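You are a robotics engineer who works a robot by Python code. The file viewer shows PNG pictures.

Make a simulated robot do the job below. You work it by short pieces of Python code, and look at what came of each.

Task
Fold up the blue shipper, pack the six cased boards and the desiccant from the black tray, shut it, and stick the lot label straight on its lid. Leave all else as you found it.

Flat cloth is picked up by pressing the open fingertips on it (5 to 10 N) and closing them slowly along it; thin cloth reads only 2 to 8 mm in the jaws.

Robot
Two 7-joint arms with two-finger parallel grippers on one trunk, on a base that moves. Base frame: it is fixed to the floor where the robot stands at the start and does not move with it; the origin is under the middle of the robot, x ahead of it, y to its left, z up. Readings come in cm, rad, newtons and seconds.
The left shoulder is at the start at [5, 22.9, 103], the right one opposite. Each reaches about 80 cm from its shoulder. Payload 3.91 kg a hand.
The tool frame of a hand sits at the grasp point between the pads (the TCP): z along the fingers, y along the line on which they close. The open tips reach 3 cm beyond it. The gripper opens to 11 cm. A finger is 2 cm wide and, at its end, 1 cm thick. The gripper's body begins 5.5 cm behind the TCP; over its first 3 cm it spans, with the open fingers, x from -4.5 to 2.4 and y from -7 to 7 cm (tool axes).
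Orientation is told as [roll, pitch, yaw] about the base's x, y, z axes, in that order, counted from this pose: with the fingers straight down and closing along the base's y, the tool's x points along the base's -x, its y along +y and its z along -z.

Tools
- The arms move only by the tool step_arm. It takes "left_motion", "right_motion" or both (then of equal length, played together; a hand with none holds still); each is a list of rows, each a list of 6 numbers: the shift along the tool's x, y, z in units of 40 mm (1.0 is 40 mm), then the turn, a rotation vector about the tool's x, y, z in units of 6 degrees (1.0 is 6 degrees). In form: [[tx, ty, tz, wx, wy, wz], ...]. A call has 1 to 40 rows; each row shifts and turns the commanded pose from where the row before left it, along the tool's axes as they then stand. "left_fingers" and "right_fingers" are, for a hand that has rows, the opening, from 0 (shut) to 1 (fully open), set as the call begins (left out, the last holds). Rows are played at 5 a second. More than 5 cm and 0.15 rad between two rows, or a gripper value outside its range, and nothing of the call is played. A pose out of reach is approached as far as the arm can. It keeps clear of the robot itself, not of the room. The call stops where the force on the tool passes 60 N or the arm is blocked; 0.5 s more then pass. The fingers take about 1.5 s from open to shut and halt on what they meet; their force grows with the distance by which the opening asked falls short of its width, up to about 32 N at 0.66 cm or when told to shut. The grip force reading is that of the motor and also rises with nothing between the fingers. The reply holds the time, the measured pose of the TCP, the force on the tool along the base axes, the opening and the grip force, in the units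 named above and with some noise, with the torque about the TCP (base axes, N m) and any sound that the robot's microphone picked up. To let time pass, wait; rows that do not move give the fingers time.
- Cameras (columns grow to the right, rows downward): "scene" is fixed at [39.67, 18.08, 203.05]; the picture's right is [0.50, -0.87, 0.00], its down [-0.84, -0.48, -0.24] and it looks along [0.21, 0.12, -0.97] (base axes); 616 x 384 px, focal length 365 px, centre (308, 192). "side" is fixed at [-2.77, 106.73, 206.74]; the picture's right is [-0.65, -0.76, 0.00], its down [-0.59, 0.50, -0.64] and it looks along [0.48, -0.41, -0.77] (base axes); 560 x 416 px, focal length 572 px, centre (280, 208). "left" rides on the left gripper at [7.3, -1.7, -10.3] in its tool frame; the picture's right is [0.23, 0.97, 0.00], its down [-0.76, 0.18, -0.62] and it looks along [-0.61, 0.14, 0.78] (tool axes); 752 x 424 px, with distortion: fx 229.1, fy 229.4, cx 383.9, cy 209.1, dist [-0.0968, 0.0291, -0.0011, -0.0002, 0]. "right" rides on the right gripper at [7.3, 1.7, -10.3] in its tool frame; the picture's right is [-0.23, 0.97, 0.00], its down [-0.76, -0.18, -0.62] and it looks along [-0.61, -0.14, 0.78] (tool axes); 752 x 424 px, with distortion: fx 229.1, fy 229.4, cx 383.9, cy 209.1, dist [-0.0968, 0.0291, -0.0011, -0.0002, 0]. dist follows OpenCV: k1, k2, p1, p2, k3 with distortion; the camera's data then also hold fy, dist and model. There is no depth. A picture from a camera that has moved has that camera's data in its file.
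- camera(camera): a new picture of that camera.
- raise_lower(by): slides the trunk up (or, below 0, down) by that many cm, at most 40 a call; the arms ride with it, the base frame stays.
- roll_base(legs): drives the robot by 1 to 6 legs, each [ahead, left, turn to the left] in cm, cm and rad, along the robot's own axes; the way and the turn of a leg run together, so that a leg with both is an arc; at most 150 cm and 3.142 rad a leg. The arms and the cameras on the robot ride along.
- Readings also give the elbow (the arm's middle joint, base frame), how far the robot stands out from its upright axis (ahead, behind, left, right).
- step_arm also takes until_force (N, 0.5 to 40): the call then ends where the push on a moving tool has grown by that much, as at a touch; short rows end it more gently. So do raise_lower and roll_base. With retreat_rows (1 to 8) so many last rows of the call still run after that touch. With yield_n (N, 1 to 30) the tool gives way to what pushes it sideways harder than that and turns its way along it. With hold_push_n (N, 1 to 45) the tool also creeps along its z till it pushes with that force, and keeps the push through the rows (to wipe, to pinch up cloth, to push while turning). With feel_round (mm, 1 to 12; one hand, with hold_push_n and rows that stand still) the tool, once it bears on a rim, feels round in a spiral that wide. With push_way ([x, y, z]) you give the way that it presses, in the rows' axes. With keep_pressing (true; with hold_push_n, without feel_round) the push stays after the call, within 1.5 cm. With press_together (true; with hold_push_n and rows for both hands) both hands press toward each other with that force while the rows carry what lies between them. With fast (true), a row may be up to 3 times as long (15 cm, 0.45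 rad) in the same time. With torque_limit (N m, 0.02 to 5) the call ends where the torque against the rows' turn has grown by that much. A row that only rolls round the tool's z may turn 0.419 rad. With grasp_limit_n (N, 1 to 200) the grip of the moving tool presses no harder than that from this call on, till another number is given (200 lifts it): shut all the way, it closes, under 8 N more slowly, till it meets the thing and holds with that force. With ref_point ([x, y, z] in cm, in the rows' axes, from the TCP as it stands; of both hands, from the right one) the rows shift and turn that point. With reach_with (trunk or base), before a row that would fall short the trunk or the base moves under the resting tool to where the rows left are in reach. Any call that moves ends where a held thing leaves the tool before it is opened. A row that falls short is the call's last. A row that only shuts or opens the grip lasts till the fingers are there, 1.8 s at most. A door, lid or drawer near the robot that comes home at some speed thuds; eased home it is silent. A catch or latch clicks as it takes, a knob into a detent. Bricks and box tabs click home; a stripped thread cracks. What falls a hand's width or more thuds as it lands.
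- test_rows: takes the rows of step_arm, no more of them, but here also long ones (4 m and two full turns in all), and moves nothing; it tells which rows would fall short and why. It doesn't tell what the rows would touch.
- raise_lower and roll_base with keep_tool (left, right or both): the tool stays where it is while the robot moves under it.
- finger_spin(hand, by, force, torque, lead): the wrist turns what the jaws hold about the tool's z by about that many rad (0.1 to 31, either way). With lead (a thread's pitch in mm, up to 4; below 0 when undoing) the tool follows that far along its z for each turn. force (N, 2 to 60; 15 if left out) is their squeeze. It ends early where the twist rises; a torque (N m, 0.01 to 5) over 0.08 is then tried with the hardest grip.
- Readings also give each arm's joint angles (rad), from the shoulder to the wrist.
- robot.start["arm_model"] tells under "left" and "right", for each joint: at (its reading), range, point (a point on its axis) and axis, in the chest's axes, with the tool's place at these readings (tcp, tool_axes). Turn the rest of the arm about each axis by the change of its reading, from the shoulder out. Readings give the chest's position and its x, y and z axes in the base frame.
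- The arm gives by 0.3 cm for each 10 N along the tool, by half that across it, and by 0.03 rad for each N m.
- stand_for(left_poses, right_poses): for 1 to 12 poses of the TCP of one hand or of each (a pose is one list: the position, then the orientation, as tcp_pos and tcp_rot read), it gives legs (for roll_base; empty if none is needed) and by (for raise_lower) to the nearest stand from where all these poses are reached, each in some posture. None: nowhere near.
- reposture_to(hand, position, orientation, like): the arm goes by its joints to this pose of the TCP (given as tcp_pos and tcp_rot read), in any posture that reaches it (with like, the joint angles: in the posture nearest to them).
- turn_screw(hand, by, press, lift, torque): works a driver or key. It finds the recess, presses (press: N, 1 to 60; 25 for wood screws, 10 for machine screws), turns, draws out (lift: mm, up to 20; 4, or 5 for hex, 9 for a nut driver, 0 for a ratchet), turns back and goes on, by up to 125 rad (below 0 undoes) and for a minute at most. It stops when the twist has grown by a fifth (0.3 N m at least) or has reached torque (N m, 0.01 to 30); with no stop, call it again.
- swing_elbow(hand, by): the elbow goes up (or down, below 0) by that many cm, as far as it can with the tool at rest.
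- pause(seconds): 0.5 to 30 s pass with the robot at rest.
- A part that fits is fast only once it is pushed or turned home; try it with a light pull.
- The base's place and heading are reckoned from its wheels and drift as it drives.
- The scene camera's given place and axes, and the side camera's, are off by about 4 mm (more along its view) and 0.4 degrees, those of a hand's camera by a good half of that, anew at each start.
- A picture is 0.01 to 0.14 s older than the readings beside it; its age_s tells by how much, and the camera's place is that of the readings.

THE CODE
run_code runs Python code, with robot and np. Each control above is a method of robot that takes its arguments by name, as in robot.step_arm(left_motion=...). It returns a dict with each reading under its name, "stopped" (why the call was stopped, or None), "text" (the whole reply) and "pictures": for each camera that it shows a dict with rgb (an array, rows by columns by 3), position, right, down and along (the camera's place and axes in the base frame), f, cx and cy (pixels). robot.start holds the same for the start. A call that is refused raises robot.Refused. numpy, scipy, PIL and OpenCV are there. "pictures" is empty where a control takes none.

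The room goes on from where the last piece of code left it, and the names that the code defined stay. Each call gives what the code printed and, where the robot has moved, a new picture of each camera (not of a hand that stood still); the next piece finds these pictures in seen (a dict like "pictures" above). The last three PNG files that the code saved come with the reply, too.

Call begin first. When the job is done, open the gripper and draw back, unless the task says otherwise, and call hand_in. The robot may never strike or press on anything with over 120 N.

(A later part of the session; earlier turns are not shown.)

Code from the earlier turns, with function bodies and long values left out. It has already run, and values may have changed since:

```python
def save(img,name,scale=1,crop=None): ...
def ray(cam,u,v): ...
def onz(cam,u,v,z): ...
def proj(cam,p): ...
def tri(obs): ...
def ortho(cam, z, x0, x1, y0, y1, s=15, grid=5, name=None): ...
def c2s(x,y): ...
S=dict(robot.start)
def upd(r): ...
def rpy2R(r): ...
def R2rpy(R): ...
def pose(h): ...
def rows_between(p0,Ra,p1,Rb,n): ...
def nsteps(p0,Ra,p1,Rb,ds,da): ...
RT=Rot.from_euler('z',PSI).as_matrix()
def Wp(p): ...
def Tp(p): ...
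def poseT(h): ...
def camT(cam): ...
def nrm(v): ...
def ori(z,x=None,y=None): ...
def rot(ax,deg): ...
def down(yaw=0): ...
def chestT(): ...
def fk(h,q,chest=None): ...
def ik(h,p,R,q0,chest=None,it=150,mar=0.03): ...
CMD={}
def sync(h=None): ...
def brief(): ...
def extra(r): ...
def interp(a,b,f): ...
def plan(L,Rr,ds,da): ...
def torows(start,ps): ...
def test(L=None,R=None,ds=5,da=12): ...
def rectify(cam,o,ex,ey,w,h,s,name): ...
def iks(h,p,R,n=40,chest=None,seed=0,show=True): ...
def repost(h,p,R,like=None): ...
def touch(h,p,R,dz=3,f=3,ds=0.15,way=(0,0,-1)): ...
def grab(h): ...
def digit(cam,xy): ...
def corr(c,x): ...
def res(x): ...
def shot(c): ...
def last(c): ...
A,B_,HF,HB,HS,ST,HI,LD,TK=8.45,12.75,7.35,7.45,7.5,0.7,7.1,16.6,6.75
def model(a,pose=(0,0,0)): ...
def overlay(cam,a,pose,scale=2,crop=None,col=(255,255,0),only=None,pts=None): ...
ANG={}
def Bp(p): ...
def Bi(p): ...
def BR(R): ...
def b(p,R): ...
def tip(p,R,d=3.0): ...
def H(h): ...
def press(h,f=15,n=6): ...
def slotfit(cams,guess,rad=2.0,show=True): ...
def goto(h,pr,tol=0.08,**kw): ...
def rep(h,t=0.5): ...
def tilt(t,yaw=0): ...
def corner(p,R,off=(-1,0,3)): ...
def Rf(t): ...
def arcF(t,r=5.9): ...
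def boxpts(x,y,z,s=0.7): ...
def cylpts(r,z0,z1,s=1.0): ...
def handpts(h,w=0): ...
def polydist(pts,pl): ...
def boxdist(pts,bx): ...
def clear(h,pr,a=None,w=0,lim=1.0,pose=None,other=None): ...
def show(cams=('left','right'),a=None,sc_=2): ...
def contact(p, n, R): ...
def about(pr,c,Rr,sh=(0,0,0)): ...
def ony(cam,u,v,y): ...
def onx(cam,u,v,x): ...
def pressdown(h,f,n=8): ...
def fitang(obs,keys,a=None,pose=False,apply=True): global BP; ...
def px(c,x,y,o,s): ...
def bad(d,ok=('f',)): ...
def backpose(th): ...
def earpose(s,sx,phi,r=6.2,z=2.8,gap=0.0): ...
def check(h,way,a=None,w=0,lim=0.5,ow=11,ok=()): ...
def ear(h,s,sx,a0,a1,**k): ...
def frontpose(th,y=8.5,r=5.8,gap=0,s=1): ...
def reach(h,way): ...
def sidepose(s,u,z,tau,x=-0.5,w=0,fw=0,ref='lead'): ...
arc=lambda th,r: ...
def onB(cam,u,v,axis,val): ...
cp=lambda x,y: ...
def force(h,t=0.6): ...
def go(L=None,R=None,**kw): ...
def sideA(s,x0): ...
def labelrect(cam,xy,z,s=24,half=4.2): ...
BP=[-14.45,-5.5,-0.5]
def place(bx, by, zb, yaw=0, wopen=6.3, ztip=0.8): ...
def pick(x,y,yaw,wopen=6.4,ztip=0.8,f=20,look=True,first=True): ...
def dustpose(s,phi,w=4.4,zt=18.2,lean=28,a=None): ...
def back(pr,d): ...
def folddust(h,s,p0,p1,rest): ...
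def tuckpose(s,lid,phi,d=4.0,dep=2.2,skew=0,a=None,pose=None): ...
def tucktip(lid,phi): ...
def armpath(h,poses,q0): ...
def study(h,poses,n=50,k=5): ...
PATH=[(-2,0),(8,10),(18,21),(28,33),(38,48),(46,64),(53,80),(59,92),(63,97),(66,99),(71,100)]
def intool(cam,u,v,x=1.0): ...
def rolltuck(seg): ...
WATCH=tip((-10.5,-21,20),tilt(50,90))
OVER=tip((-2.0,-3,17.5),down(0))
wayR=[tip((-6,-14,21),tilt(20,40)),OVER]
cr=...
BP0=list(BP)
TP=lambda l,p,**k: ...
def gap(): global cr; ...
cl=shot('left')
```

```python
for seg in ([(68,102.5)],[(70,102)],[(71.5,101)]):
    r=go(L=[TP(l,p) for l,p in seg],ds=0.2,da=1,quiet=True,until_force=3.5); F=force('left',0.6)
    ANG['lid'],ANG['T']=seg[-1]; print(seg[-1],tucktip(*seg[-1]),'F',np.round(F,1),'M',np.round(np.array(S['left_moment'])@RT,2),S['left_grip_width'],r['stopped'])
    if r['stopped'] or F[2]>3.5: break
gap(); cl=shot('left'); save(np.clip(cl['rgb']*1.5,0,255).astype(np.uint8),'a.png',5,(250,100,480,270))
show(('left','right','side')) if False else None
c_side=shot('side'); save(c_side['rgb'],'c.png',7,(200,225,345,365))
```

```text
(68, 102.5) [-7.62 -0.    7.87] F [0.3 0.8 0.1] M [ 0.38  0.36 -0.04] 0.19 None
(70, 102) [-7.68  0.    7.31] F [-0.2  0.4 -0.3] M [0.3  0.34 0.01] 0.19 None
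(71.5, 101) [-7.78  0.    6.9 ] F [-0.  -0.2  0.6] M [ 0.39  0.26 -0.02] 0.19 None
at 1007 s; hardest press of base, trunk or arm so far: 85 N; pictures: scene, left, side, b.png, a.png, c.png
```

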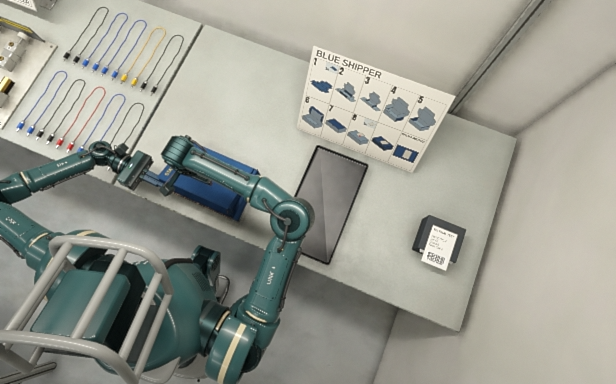

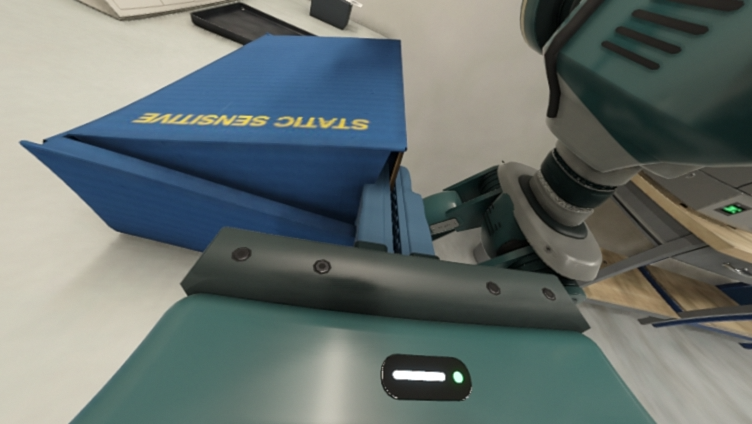

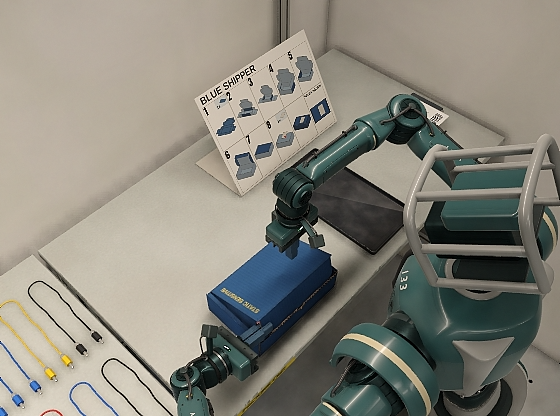

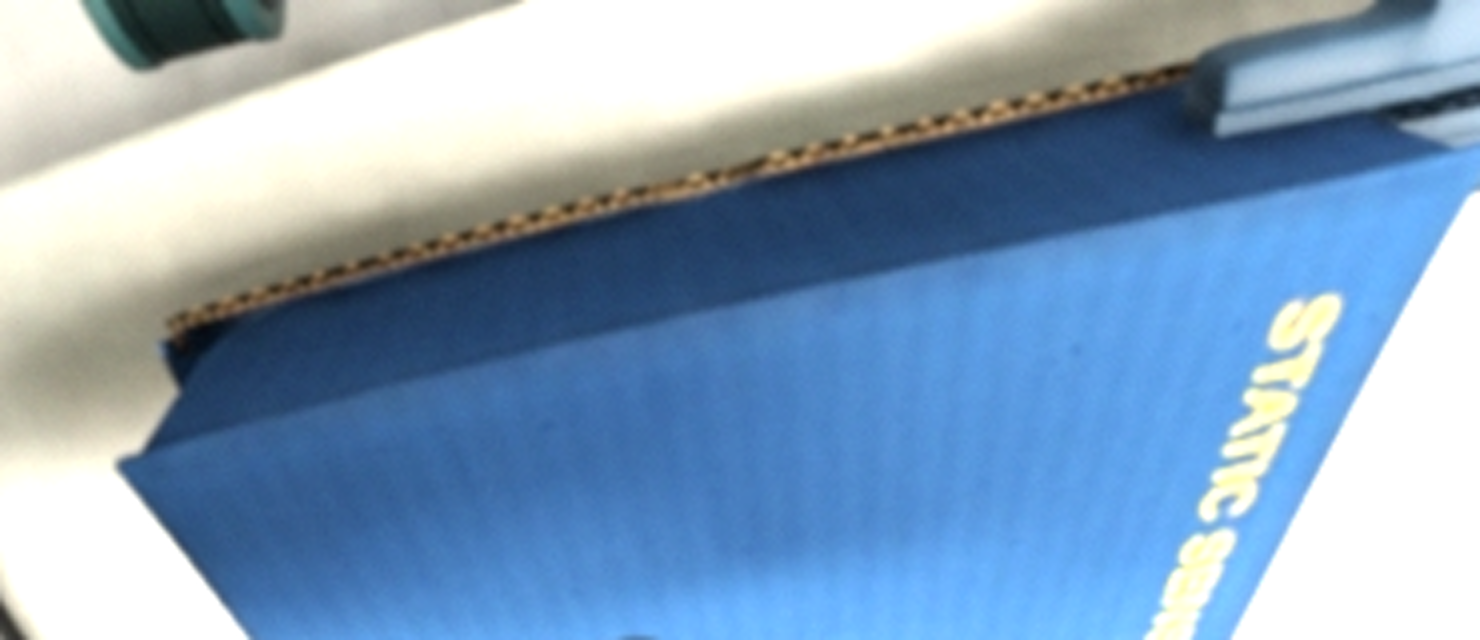

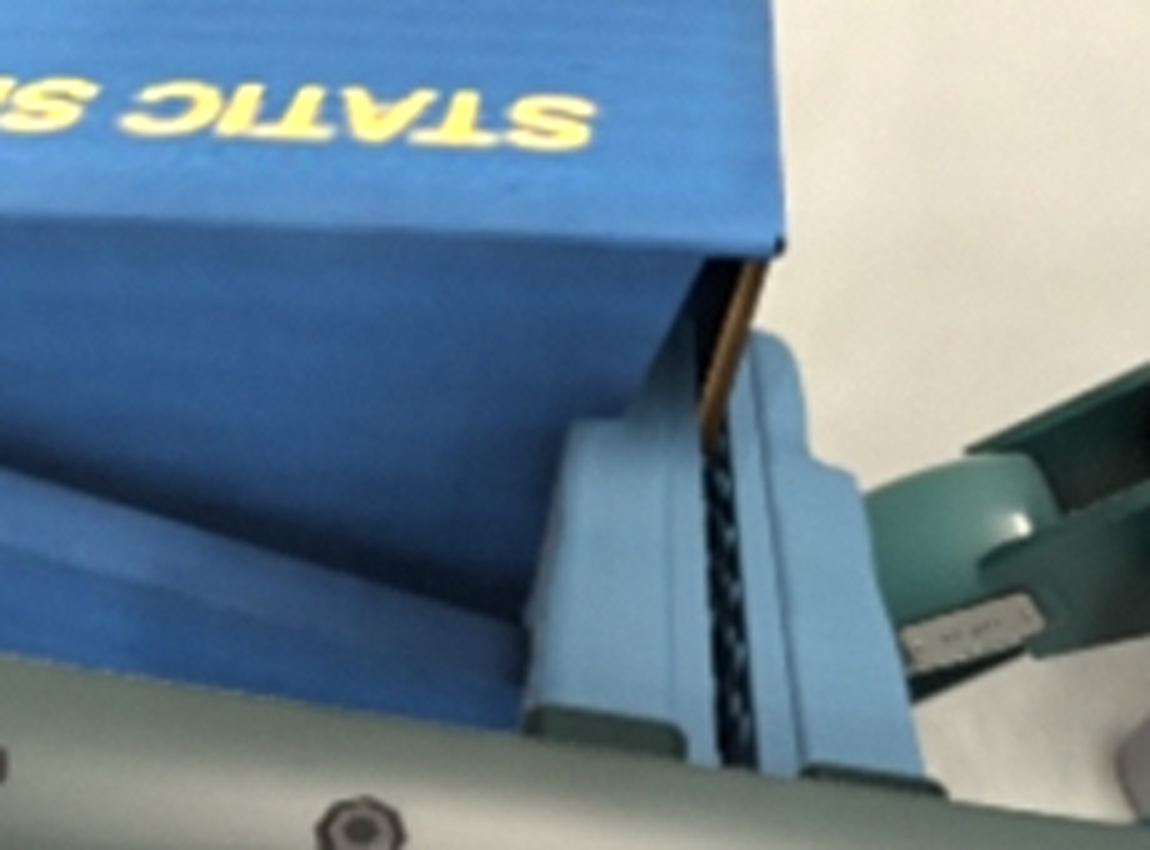

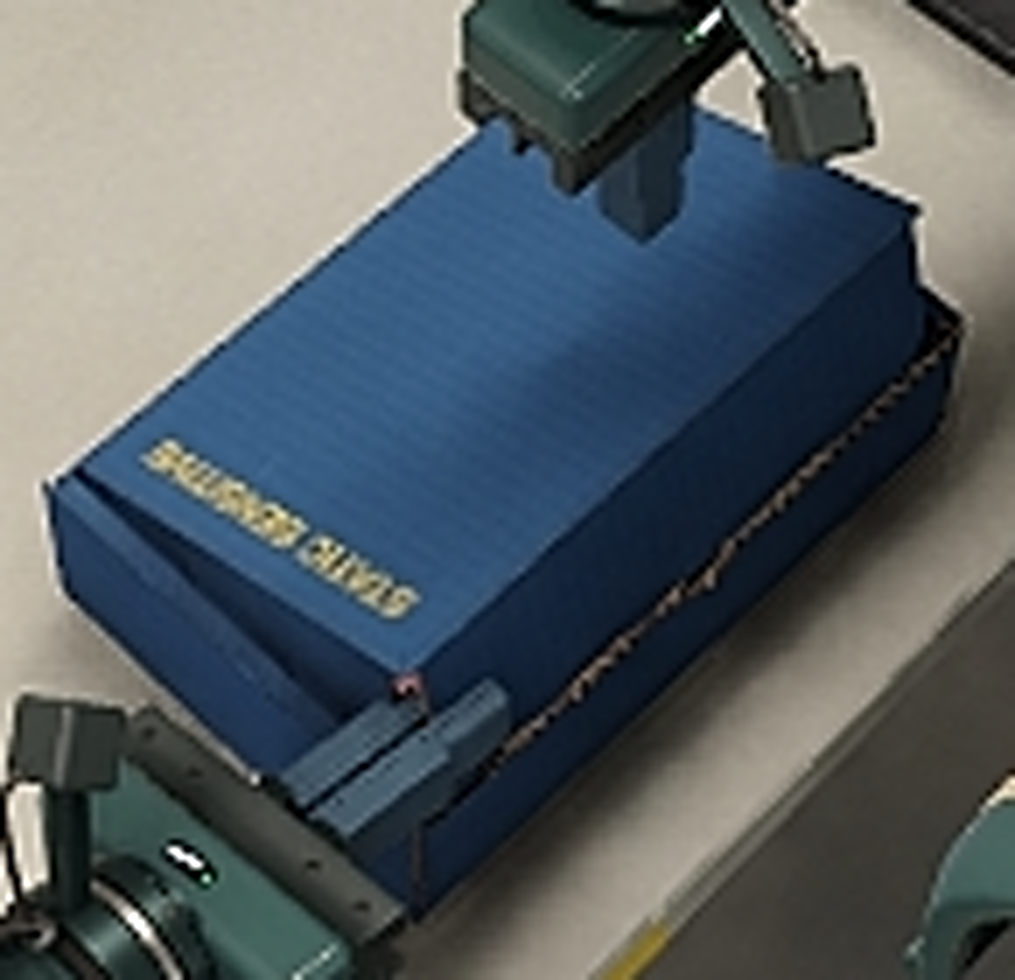

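```python
seg=[(72.7,100)]
r=go(L=[TP(l,p) for l,p in seg],ds=0.15,da=1,quiet=True,until_force=3); F=force('left',0.6); print(r['stopped'],np.round(F,1)); ANG['lid'],ANG['T']=seg[-1]
BP=[-14.05,-5.05,-0.5]
def lidpt(lid,r_=13.5,y=0,h=0.15):
    M=model({**ANG,'lid':lid},BP)[1]['lid']; return Bi((M@np.array([A+HB+r_,y,-h,1]))[:3])
c0=lidpt(72.7); print(c0)
go(R=tip(c0+[1,0,1.2],down(0)),quiet=True)
r=go(R=tip(c0+[1,0,-0.5],down(0)),ds=0.1,until_force=1.5,quiet=True); print(r['stopped']); rep('right'); rep('left')
gap()
```

```text
None [ 0.3 -0.3 -0.1]
[-3.98173444e+00 -6.34138323e-16  1.21989761e+01]
  !! stopped in row 16 (right hand): the force on the tool changed by as much as was asked; the commanded pose now lies on the row's line, as far along as the tool got
stopped in row 16 (right hand): the force on the tool changed by as much as was asked; the commanded pose now lies on the row's line, as far along as the tool got
  tip [-3.11 -0.03 12.14] F [-0.4  0.5 -0.8]
  tip [-7.8   9.13  9.2 ] F [ 0.2 -0.1 -0.8]
at 1014 s; hardest press of base, trunk or arm so far: 85 N; pictures: scene, right, left, side, b.png
```

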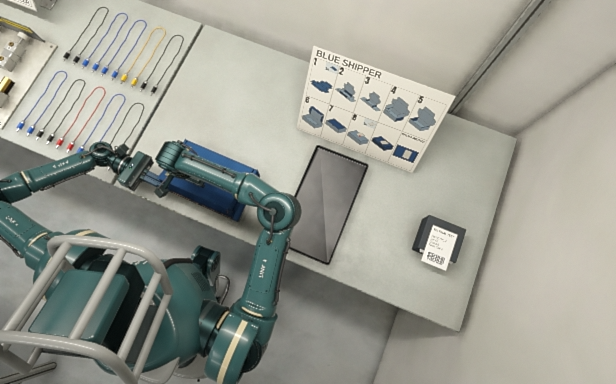

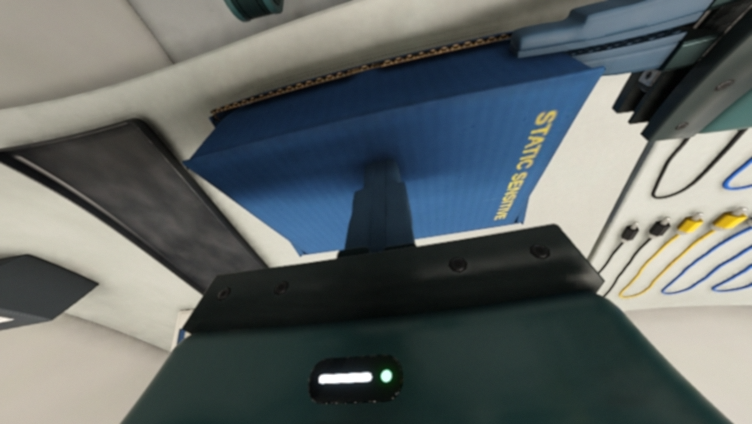

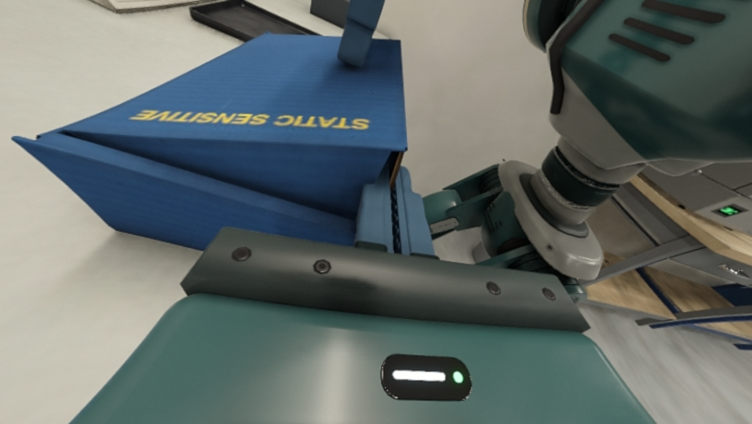

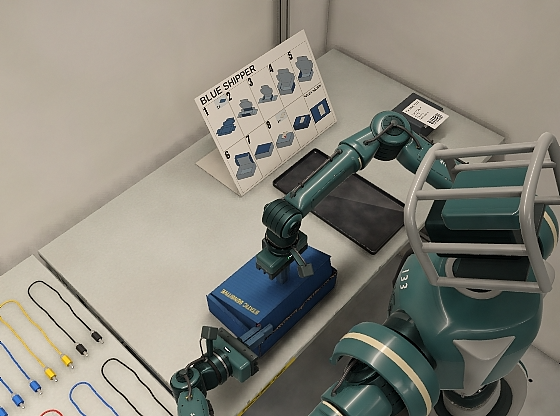

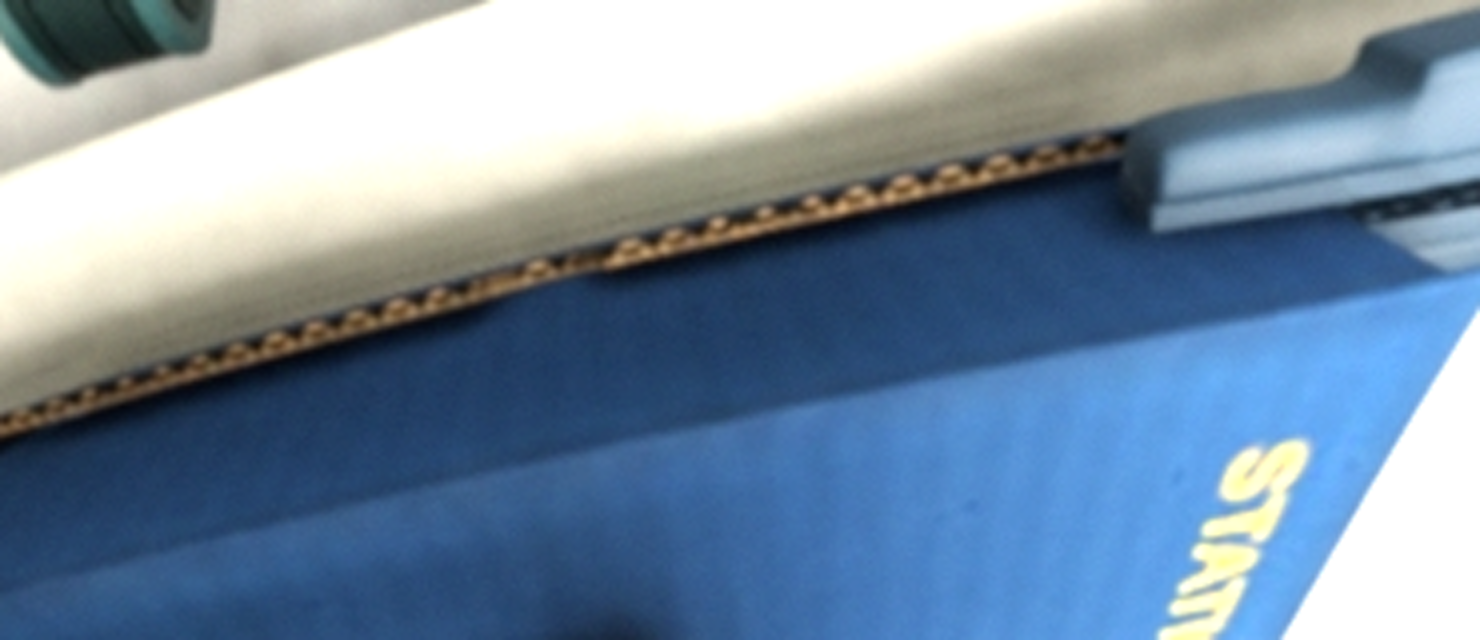

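```python
pL,RL=CMD['left']; out=RL[:,1]*np.sign(-RL[0,1])
go(L=(pL+0.33*out,RL),lf=0.075,hold=4,quiet=True); print(S['left_grip_width']); rep('left'); rep('right')
r=go(L=back(CMD['left'],1.5),ds=0.3,until_force=3,quiet=True); rep('left')
if not r['stopped']:
    r=go(L=back(CMD['left'],4),ds=0.6,until_force=3,quiet=True); rep('left'); rep('right')
gap()
```

```text
0.8
  tip [-8.22  8.95  9.5 ] F [-0.7 -0.1 -1.4]
  tip [-3.11  0.02 12.23] F [0.9 1.9 1.8]
  !! stopped in row 2 (left hand): the force on the tool changed by as much as was asked; the commanded pose now lies on the row's line, as far along as the tool got
  tip [-8.32  9.1   9.43] F [-0.1  0.9  0.5]
at 1018 s; hardest press of base, trunk or arm so far: 85 N; pictures: scene, left, side, b.png
```

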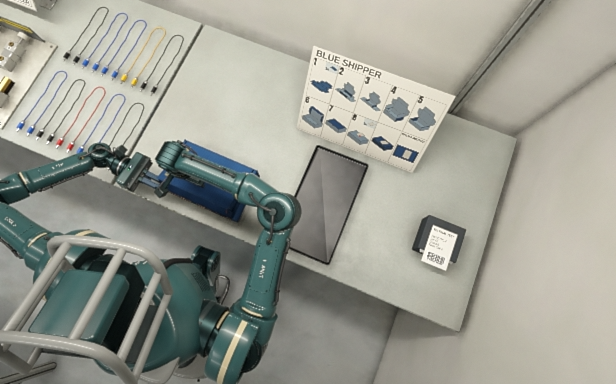

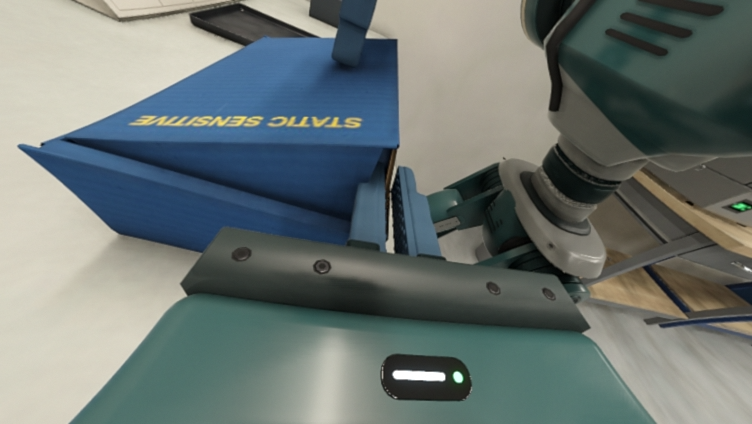

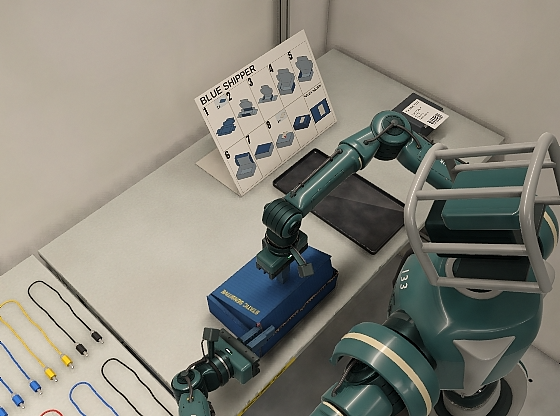

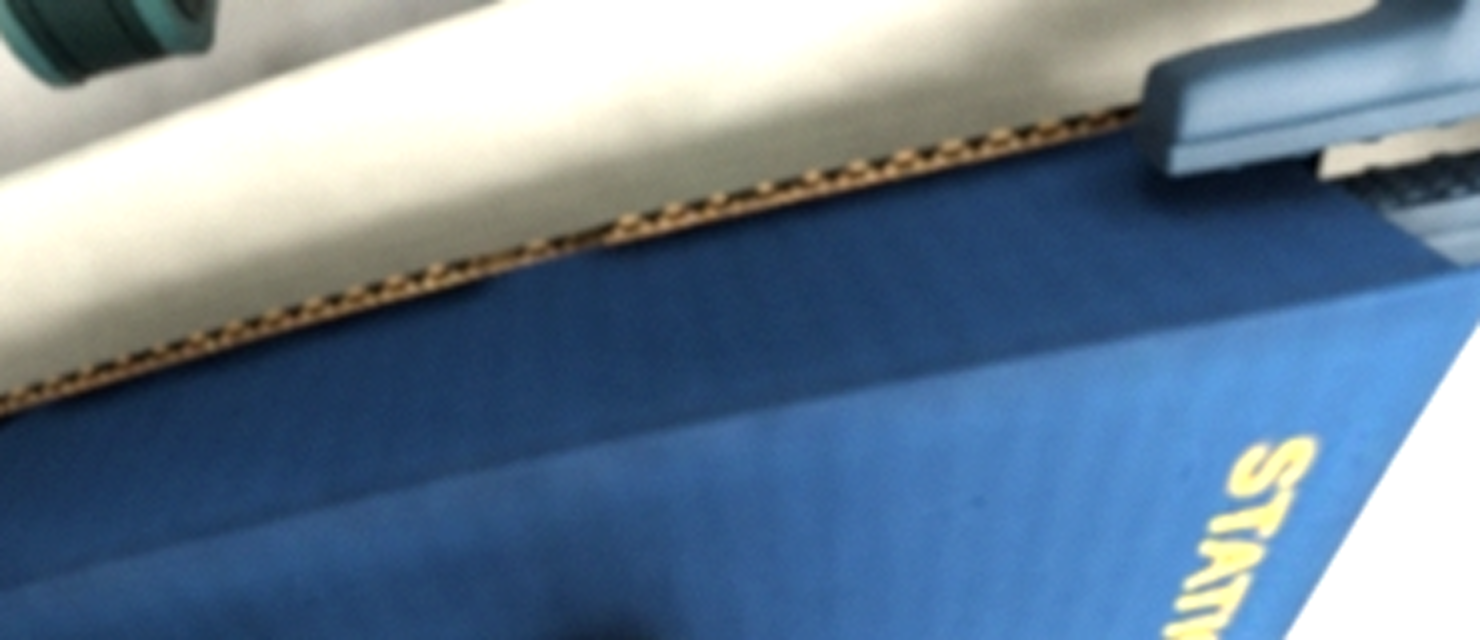

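```python
cl=shot('left'); save(np.clip(cl['rgb']*1.5,0,255).astype(np.uint8),'a.png',8,(320,120,460,260))
sync('left'); pL,RL=CMD['left']
go(L=(pL-0.15*out,RL),hold=2,quiet=True); rep('left'); print(np.round(np.array(S['left_moment'])@RT,2))
cl=shot('left'); save(np.clip(cl['rgb']*1.5,0,255).astype(np.uint8),'c.png',8,(320,120,460,260)); gap()
```

```text
tip [-8.1   9.15  9.51] F [-1.5  1.   0.2]
[-0.03  0.   -0.01]
at 1019 s; hardest press of base, trunk or arm so far: 85 N; pictures: scene, side, a.png, c.png, b.png
```

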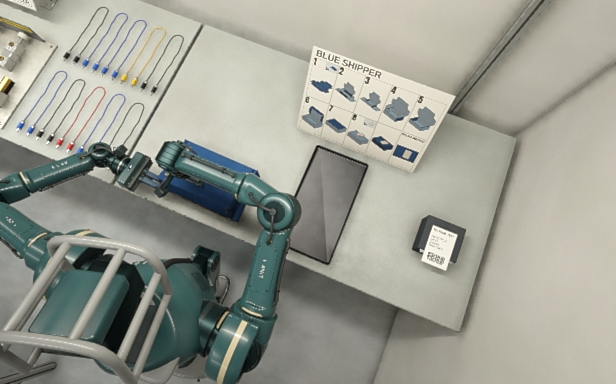

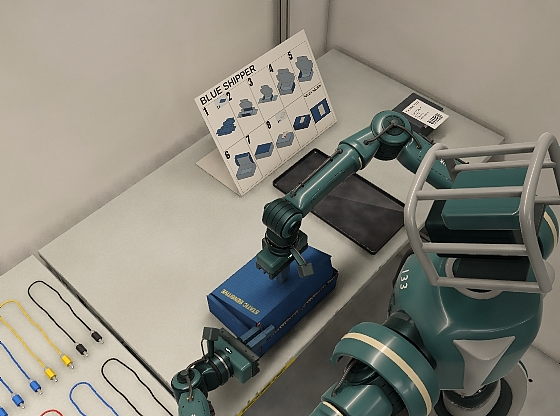

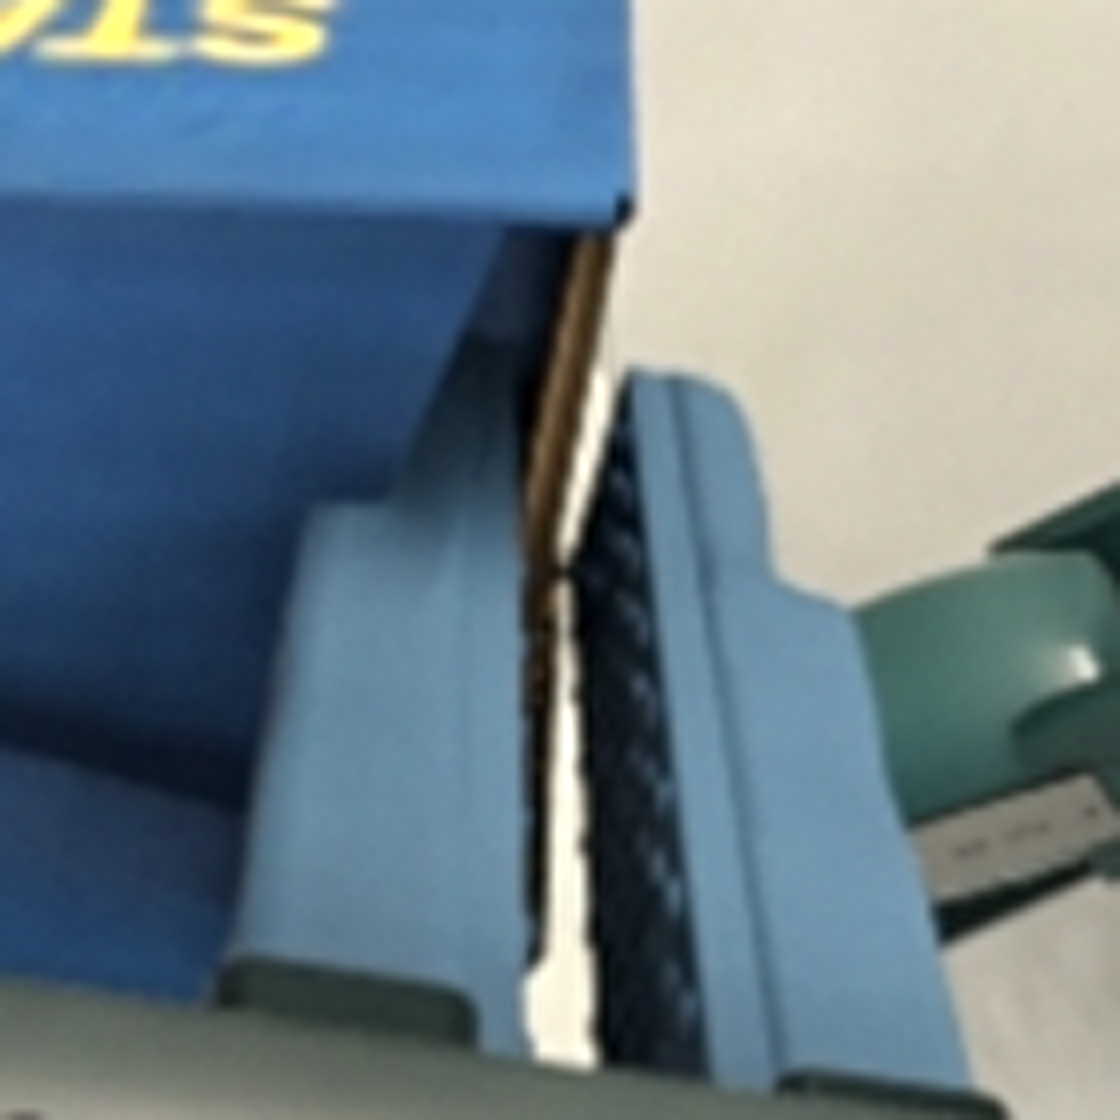

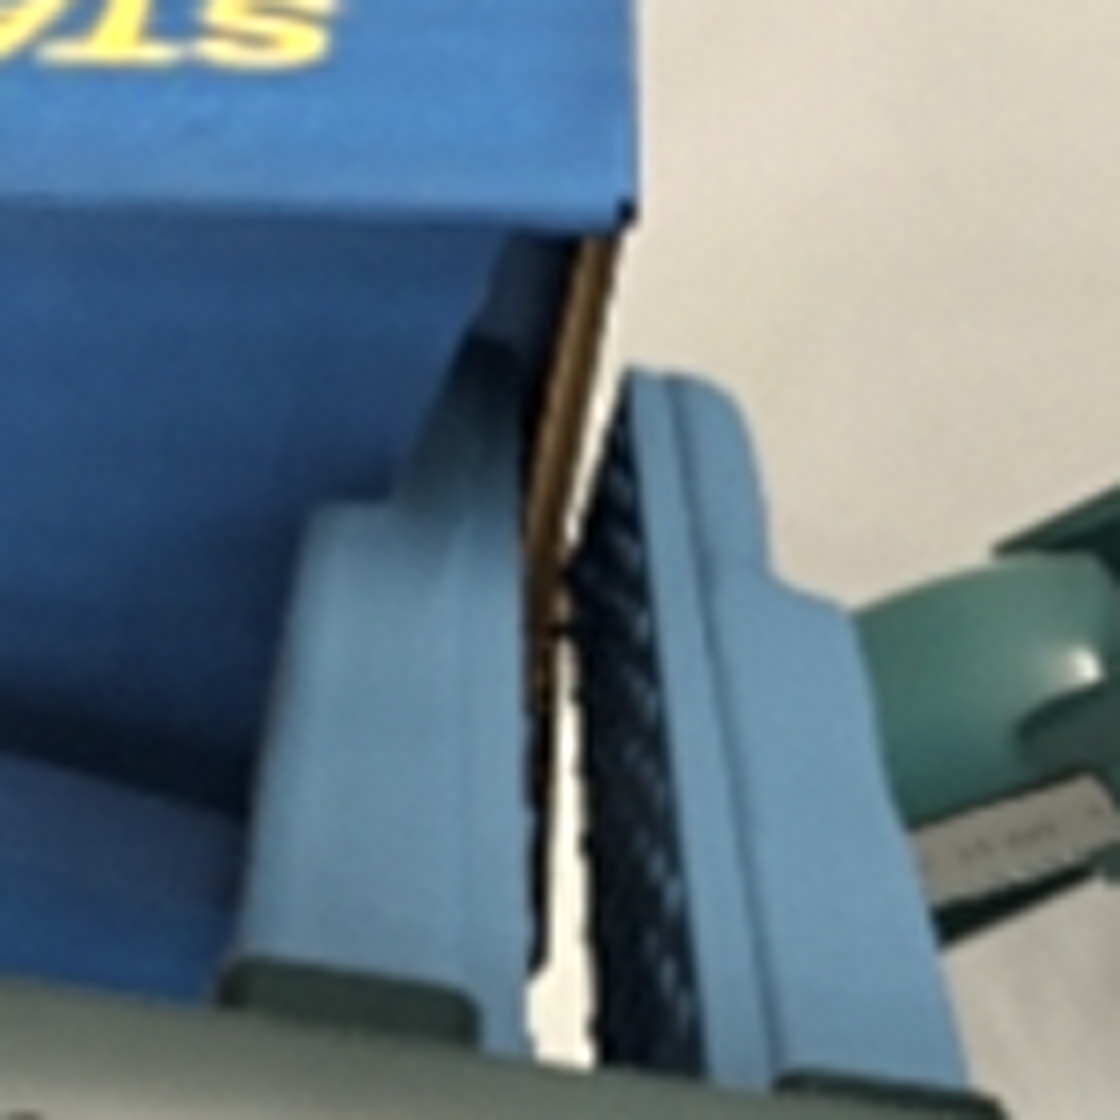

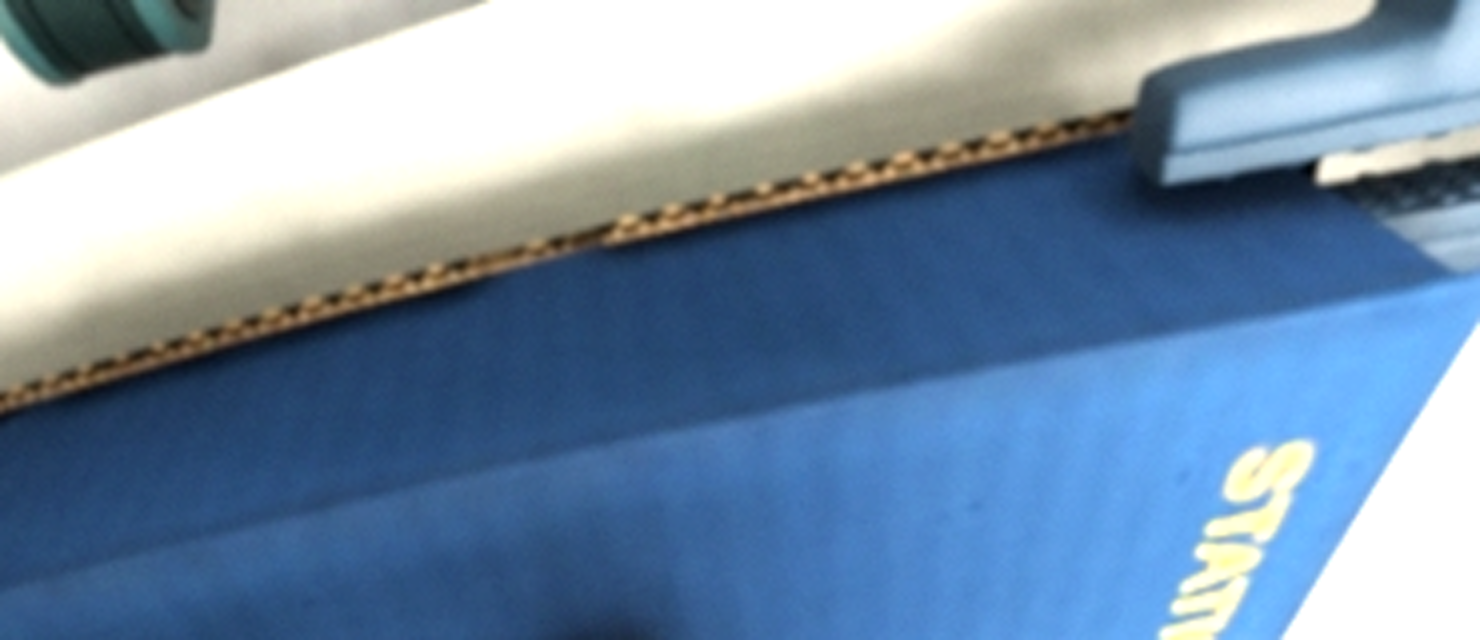

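```python
pL,RL=CMD['left']; ey=rot('z',BP[2])@np.array([0,1,0.])
r=go(L=(pL+0.06*out+1.2*ey+[0,0,-0.05],RL),ds=0.2,until_force=4,quiet=True); rep('left')
if not r['stopped']:
    r=go(L=(CMD['left'][0]+4.5*ey+[0,0,0.2],RL),ds=0.4,until_force=4,quiet=True); rep('left'); rep('right')
gap()
```

```text
!! stopped in row 4 (left hand): the force on the tool changed by as much as was asked; the commanded pose now lies on the row's line, as far along as the tool got
  tip [-8.08  9.24  9.53] F [-1.5  1.   0.4]
at 1021 s; hardest press of base, trunk or arm so far: 85 N; pictures: scene, side, b.png
```

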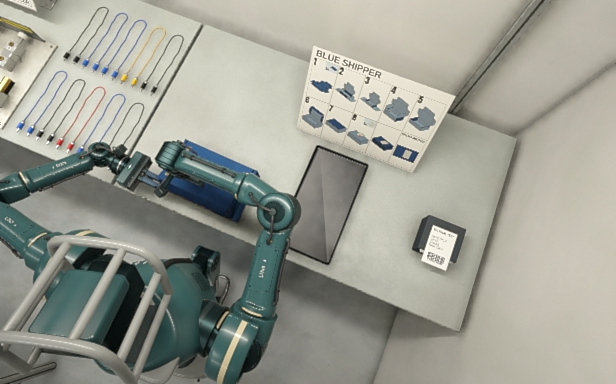

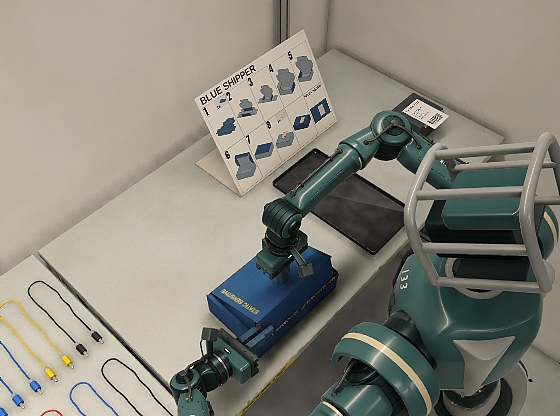

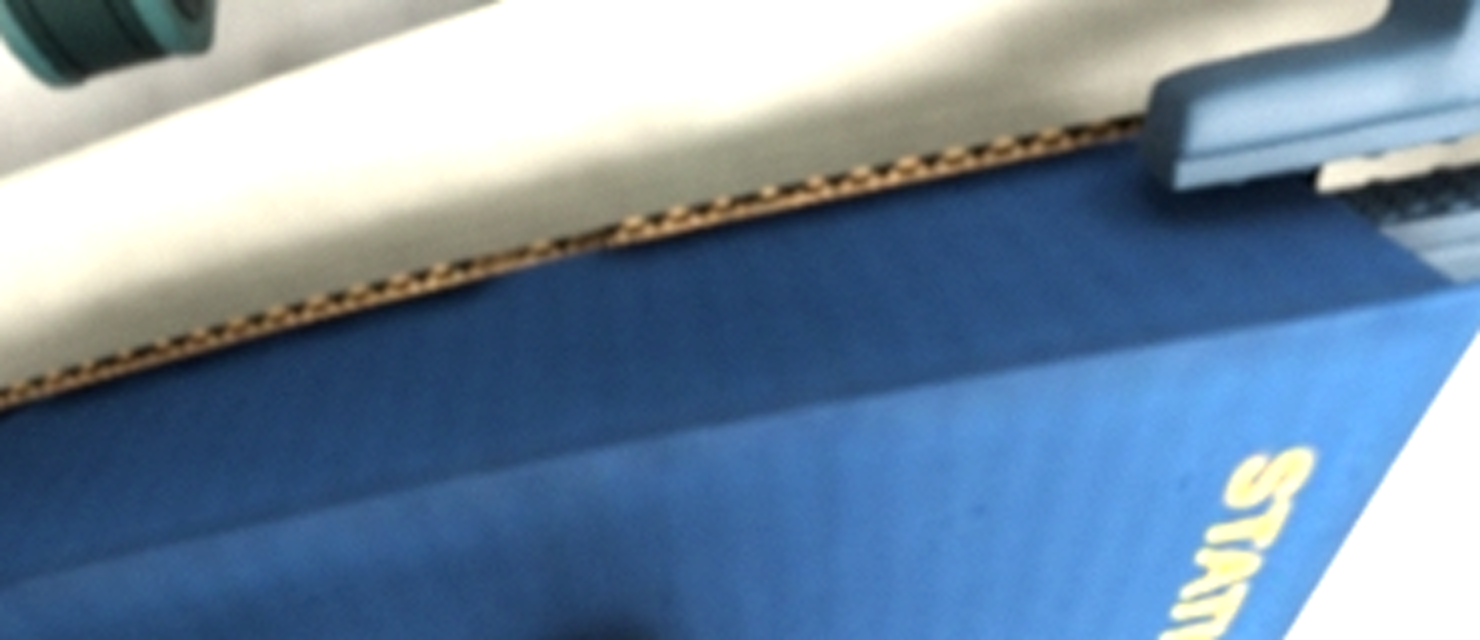

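```python
def repm(h,t=1.2):
    F=rep(h,t); print('      M',np.round(np.array(S[h+'_moment'])@RT,2),'mean',S.get(h+'_mean force')); return F
sync('left'); pL,RL=CMD['left']
go(L=(pL+0.13*out+[0,0,-0.15],RL),hold=1,quiet=True); repm('left')
for i in range(4):
    go(L=(CMD['left'][0]+0.2*ey,RL),hold=1,quiet=True); F=repm('left',0.8)
    if np.linalg.norm(F)>6: break
repm('right')
cl=shot('left'); save(np.clip(cl['rgb']*1.5,0,255).astype(np.uint8),'c.png',8,(320,120,460,260)); gap()
```

```text
tip [-8.08  9.3   9.32] F [ 0.3  0.2 -0.8]
      M [-0.01 -0.02 -0.01] mean [0.05, -0.02, 0.01]
  tip [-8.18  9.35  9.38] F [ 1.  -0.  -0.4]
      M [0.   0.04 0.  ] mean [0.75, -0.25, -0.46]
  tip [-8.1   9.59  9.45] F [0.2 0.3 0. ]
      M [-0.01 -0.03  0.03] mean [-0.07, -0.09, -0.16]
  tip [-8.11  9.85  9.45] F [0.2 0.2 0.8]
      M [-0.02 -0.01  0.01] mean [0.0, -0.22, -0.06]
  tip [-8.17 10.14  9.39] F [-0.  -0.1  0.2]
      M [-0.01  0.06  0.  ] mean [-0.22, -0.03, 0.01]
  tip [-3.07  0.02 12.34] F [0.7 0.1 0.5]
      M [0.   0.03 0.01] mean [-0.02, -0.18, 1.18]
at 1029 s; hardest press of base, trunk or arm so far: 85 N; pictures: scene, left, side, c.png, b.png
```

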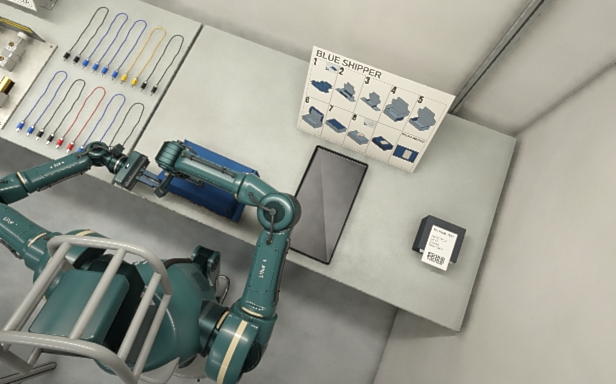

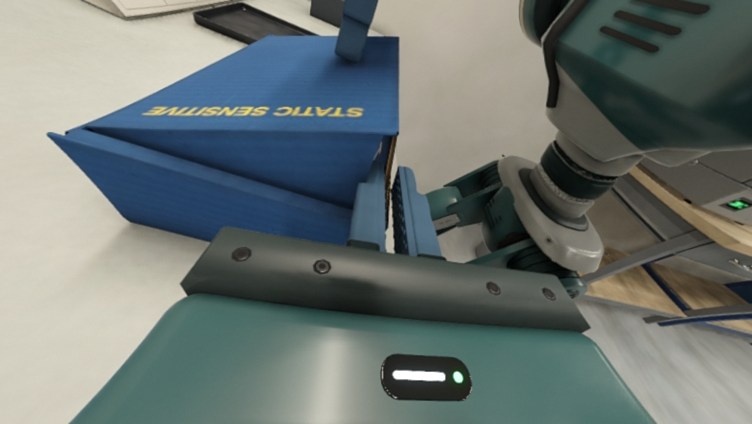

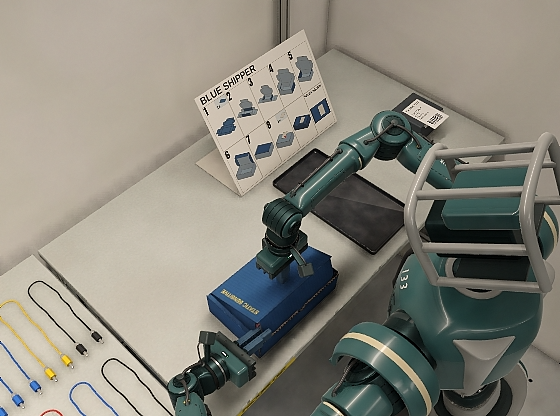

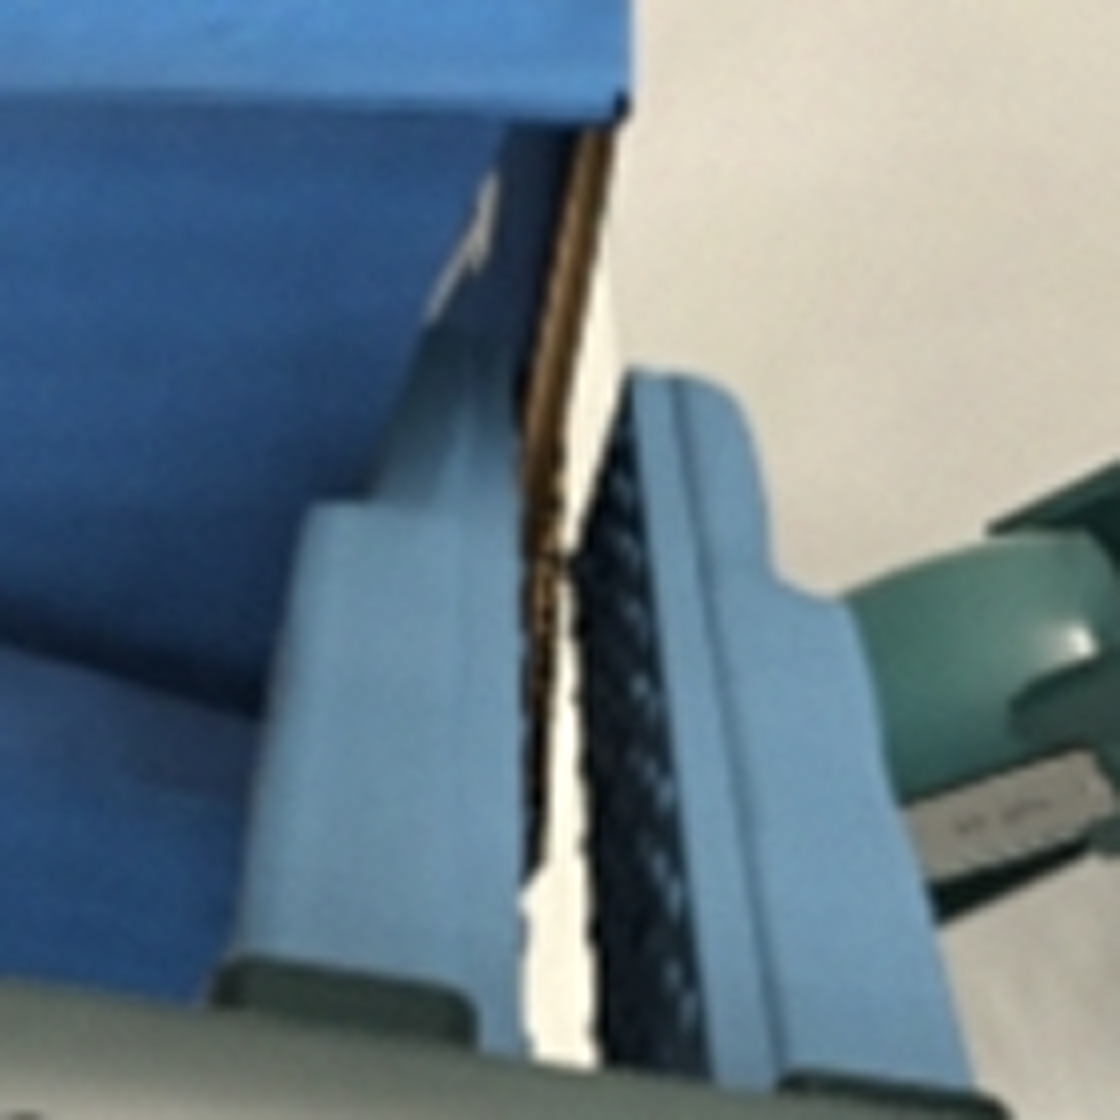

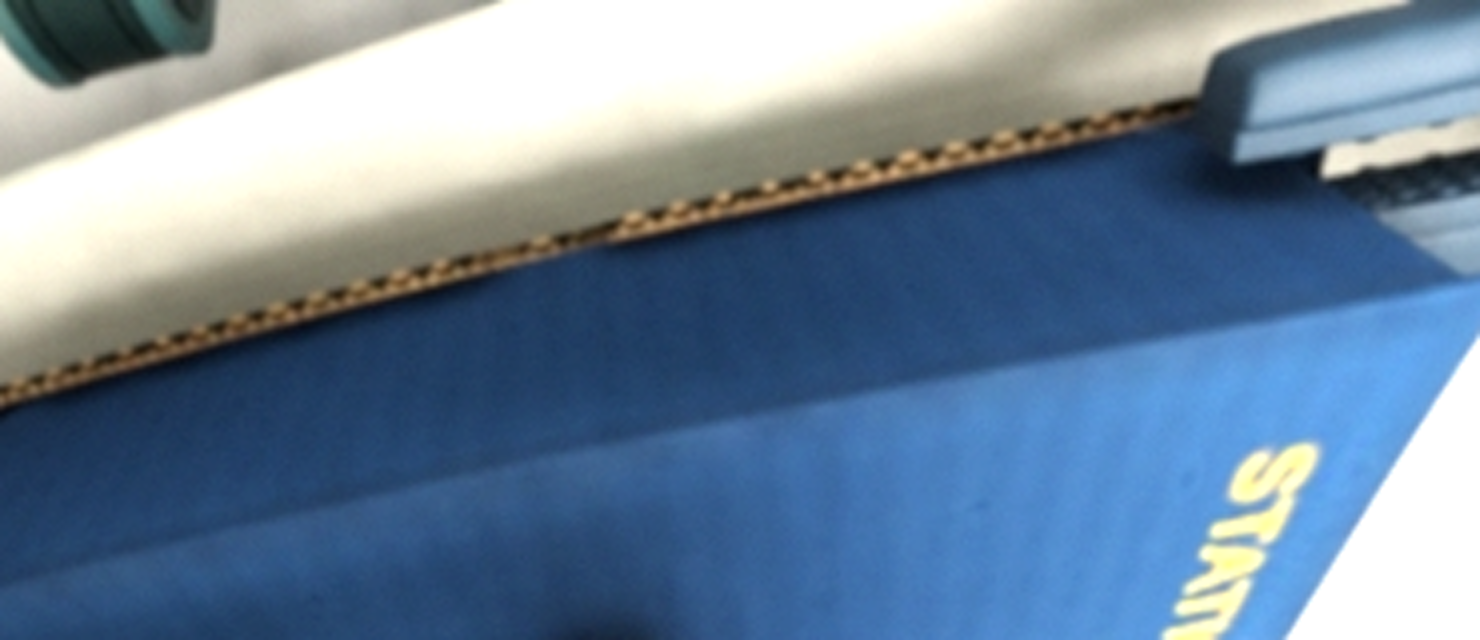

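```python
go(L=(CMD['left'][0]+2.2*ey+[0,0,0.15],RL),ds=0.25,quiet=True); F=repm('left',0.6)
if np.linalg.norm(F)<4:
    go(L=[(CMD['left'][0]+2.5*ey+[0,0,0.5],RL),(CMD['left'][0]+6*ey+[0,0,4],RL)],ds=1,quiet=True)
    pR,RR=CMD['right']; c0=lidpt(72.7)
    def lidway(l0,l1,n=5): return [(pR+Bp(lidpt(l))-Bp(c0),RR) for l in np.linspace(l0,l1,n+1)[1:]]
    for l0,l1 in((72.7,78),(78,84),(84,89)):
        r=go(R=lidway(l0,l1),ds=0.3,until_force=6,quiet=True); F=repm('right',0.6)
        if r['stopped']: break
        ANG['lid']=l1; ANG['T']=100-(l1-72.7)*0.7
    show(('left','right','side'))
```

```text
tip [-8.12 12.21  9.49] F [-0.4 -0.3  0.4]
      M [-0.03  0.02 -0.04] mean [0.37, -0.07, 0.03]
  tip [-3.48  0.1  11.16] F [ 0.2 -0.   2.2]
      M [ 0.02  0.04 -0.02] mean [0.15, -0.25, 2.08]
  tip [-3.62 -0.2   9.57] F [-0.3  0.3  1.5]
      M [ 0.05  0.03 -0.01] mean [-0.76, 0.61, 1.91]
  tip [-3.96 -0.12  8.34] F [-0.5 -0.2  1.4]
      M [-0.01  0.03  0.  ] mean [-0.07, -0.33, 1.86]
side crop origin 121 141 scale 4
at 1041 s; hardest press of base, trunk or arm so far: 85 N; pictures: scene, right, left, side, a.png, b.png, c.png
```

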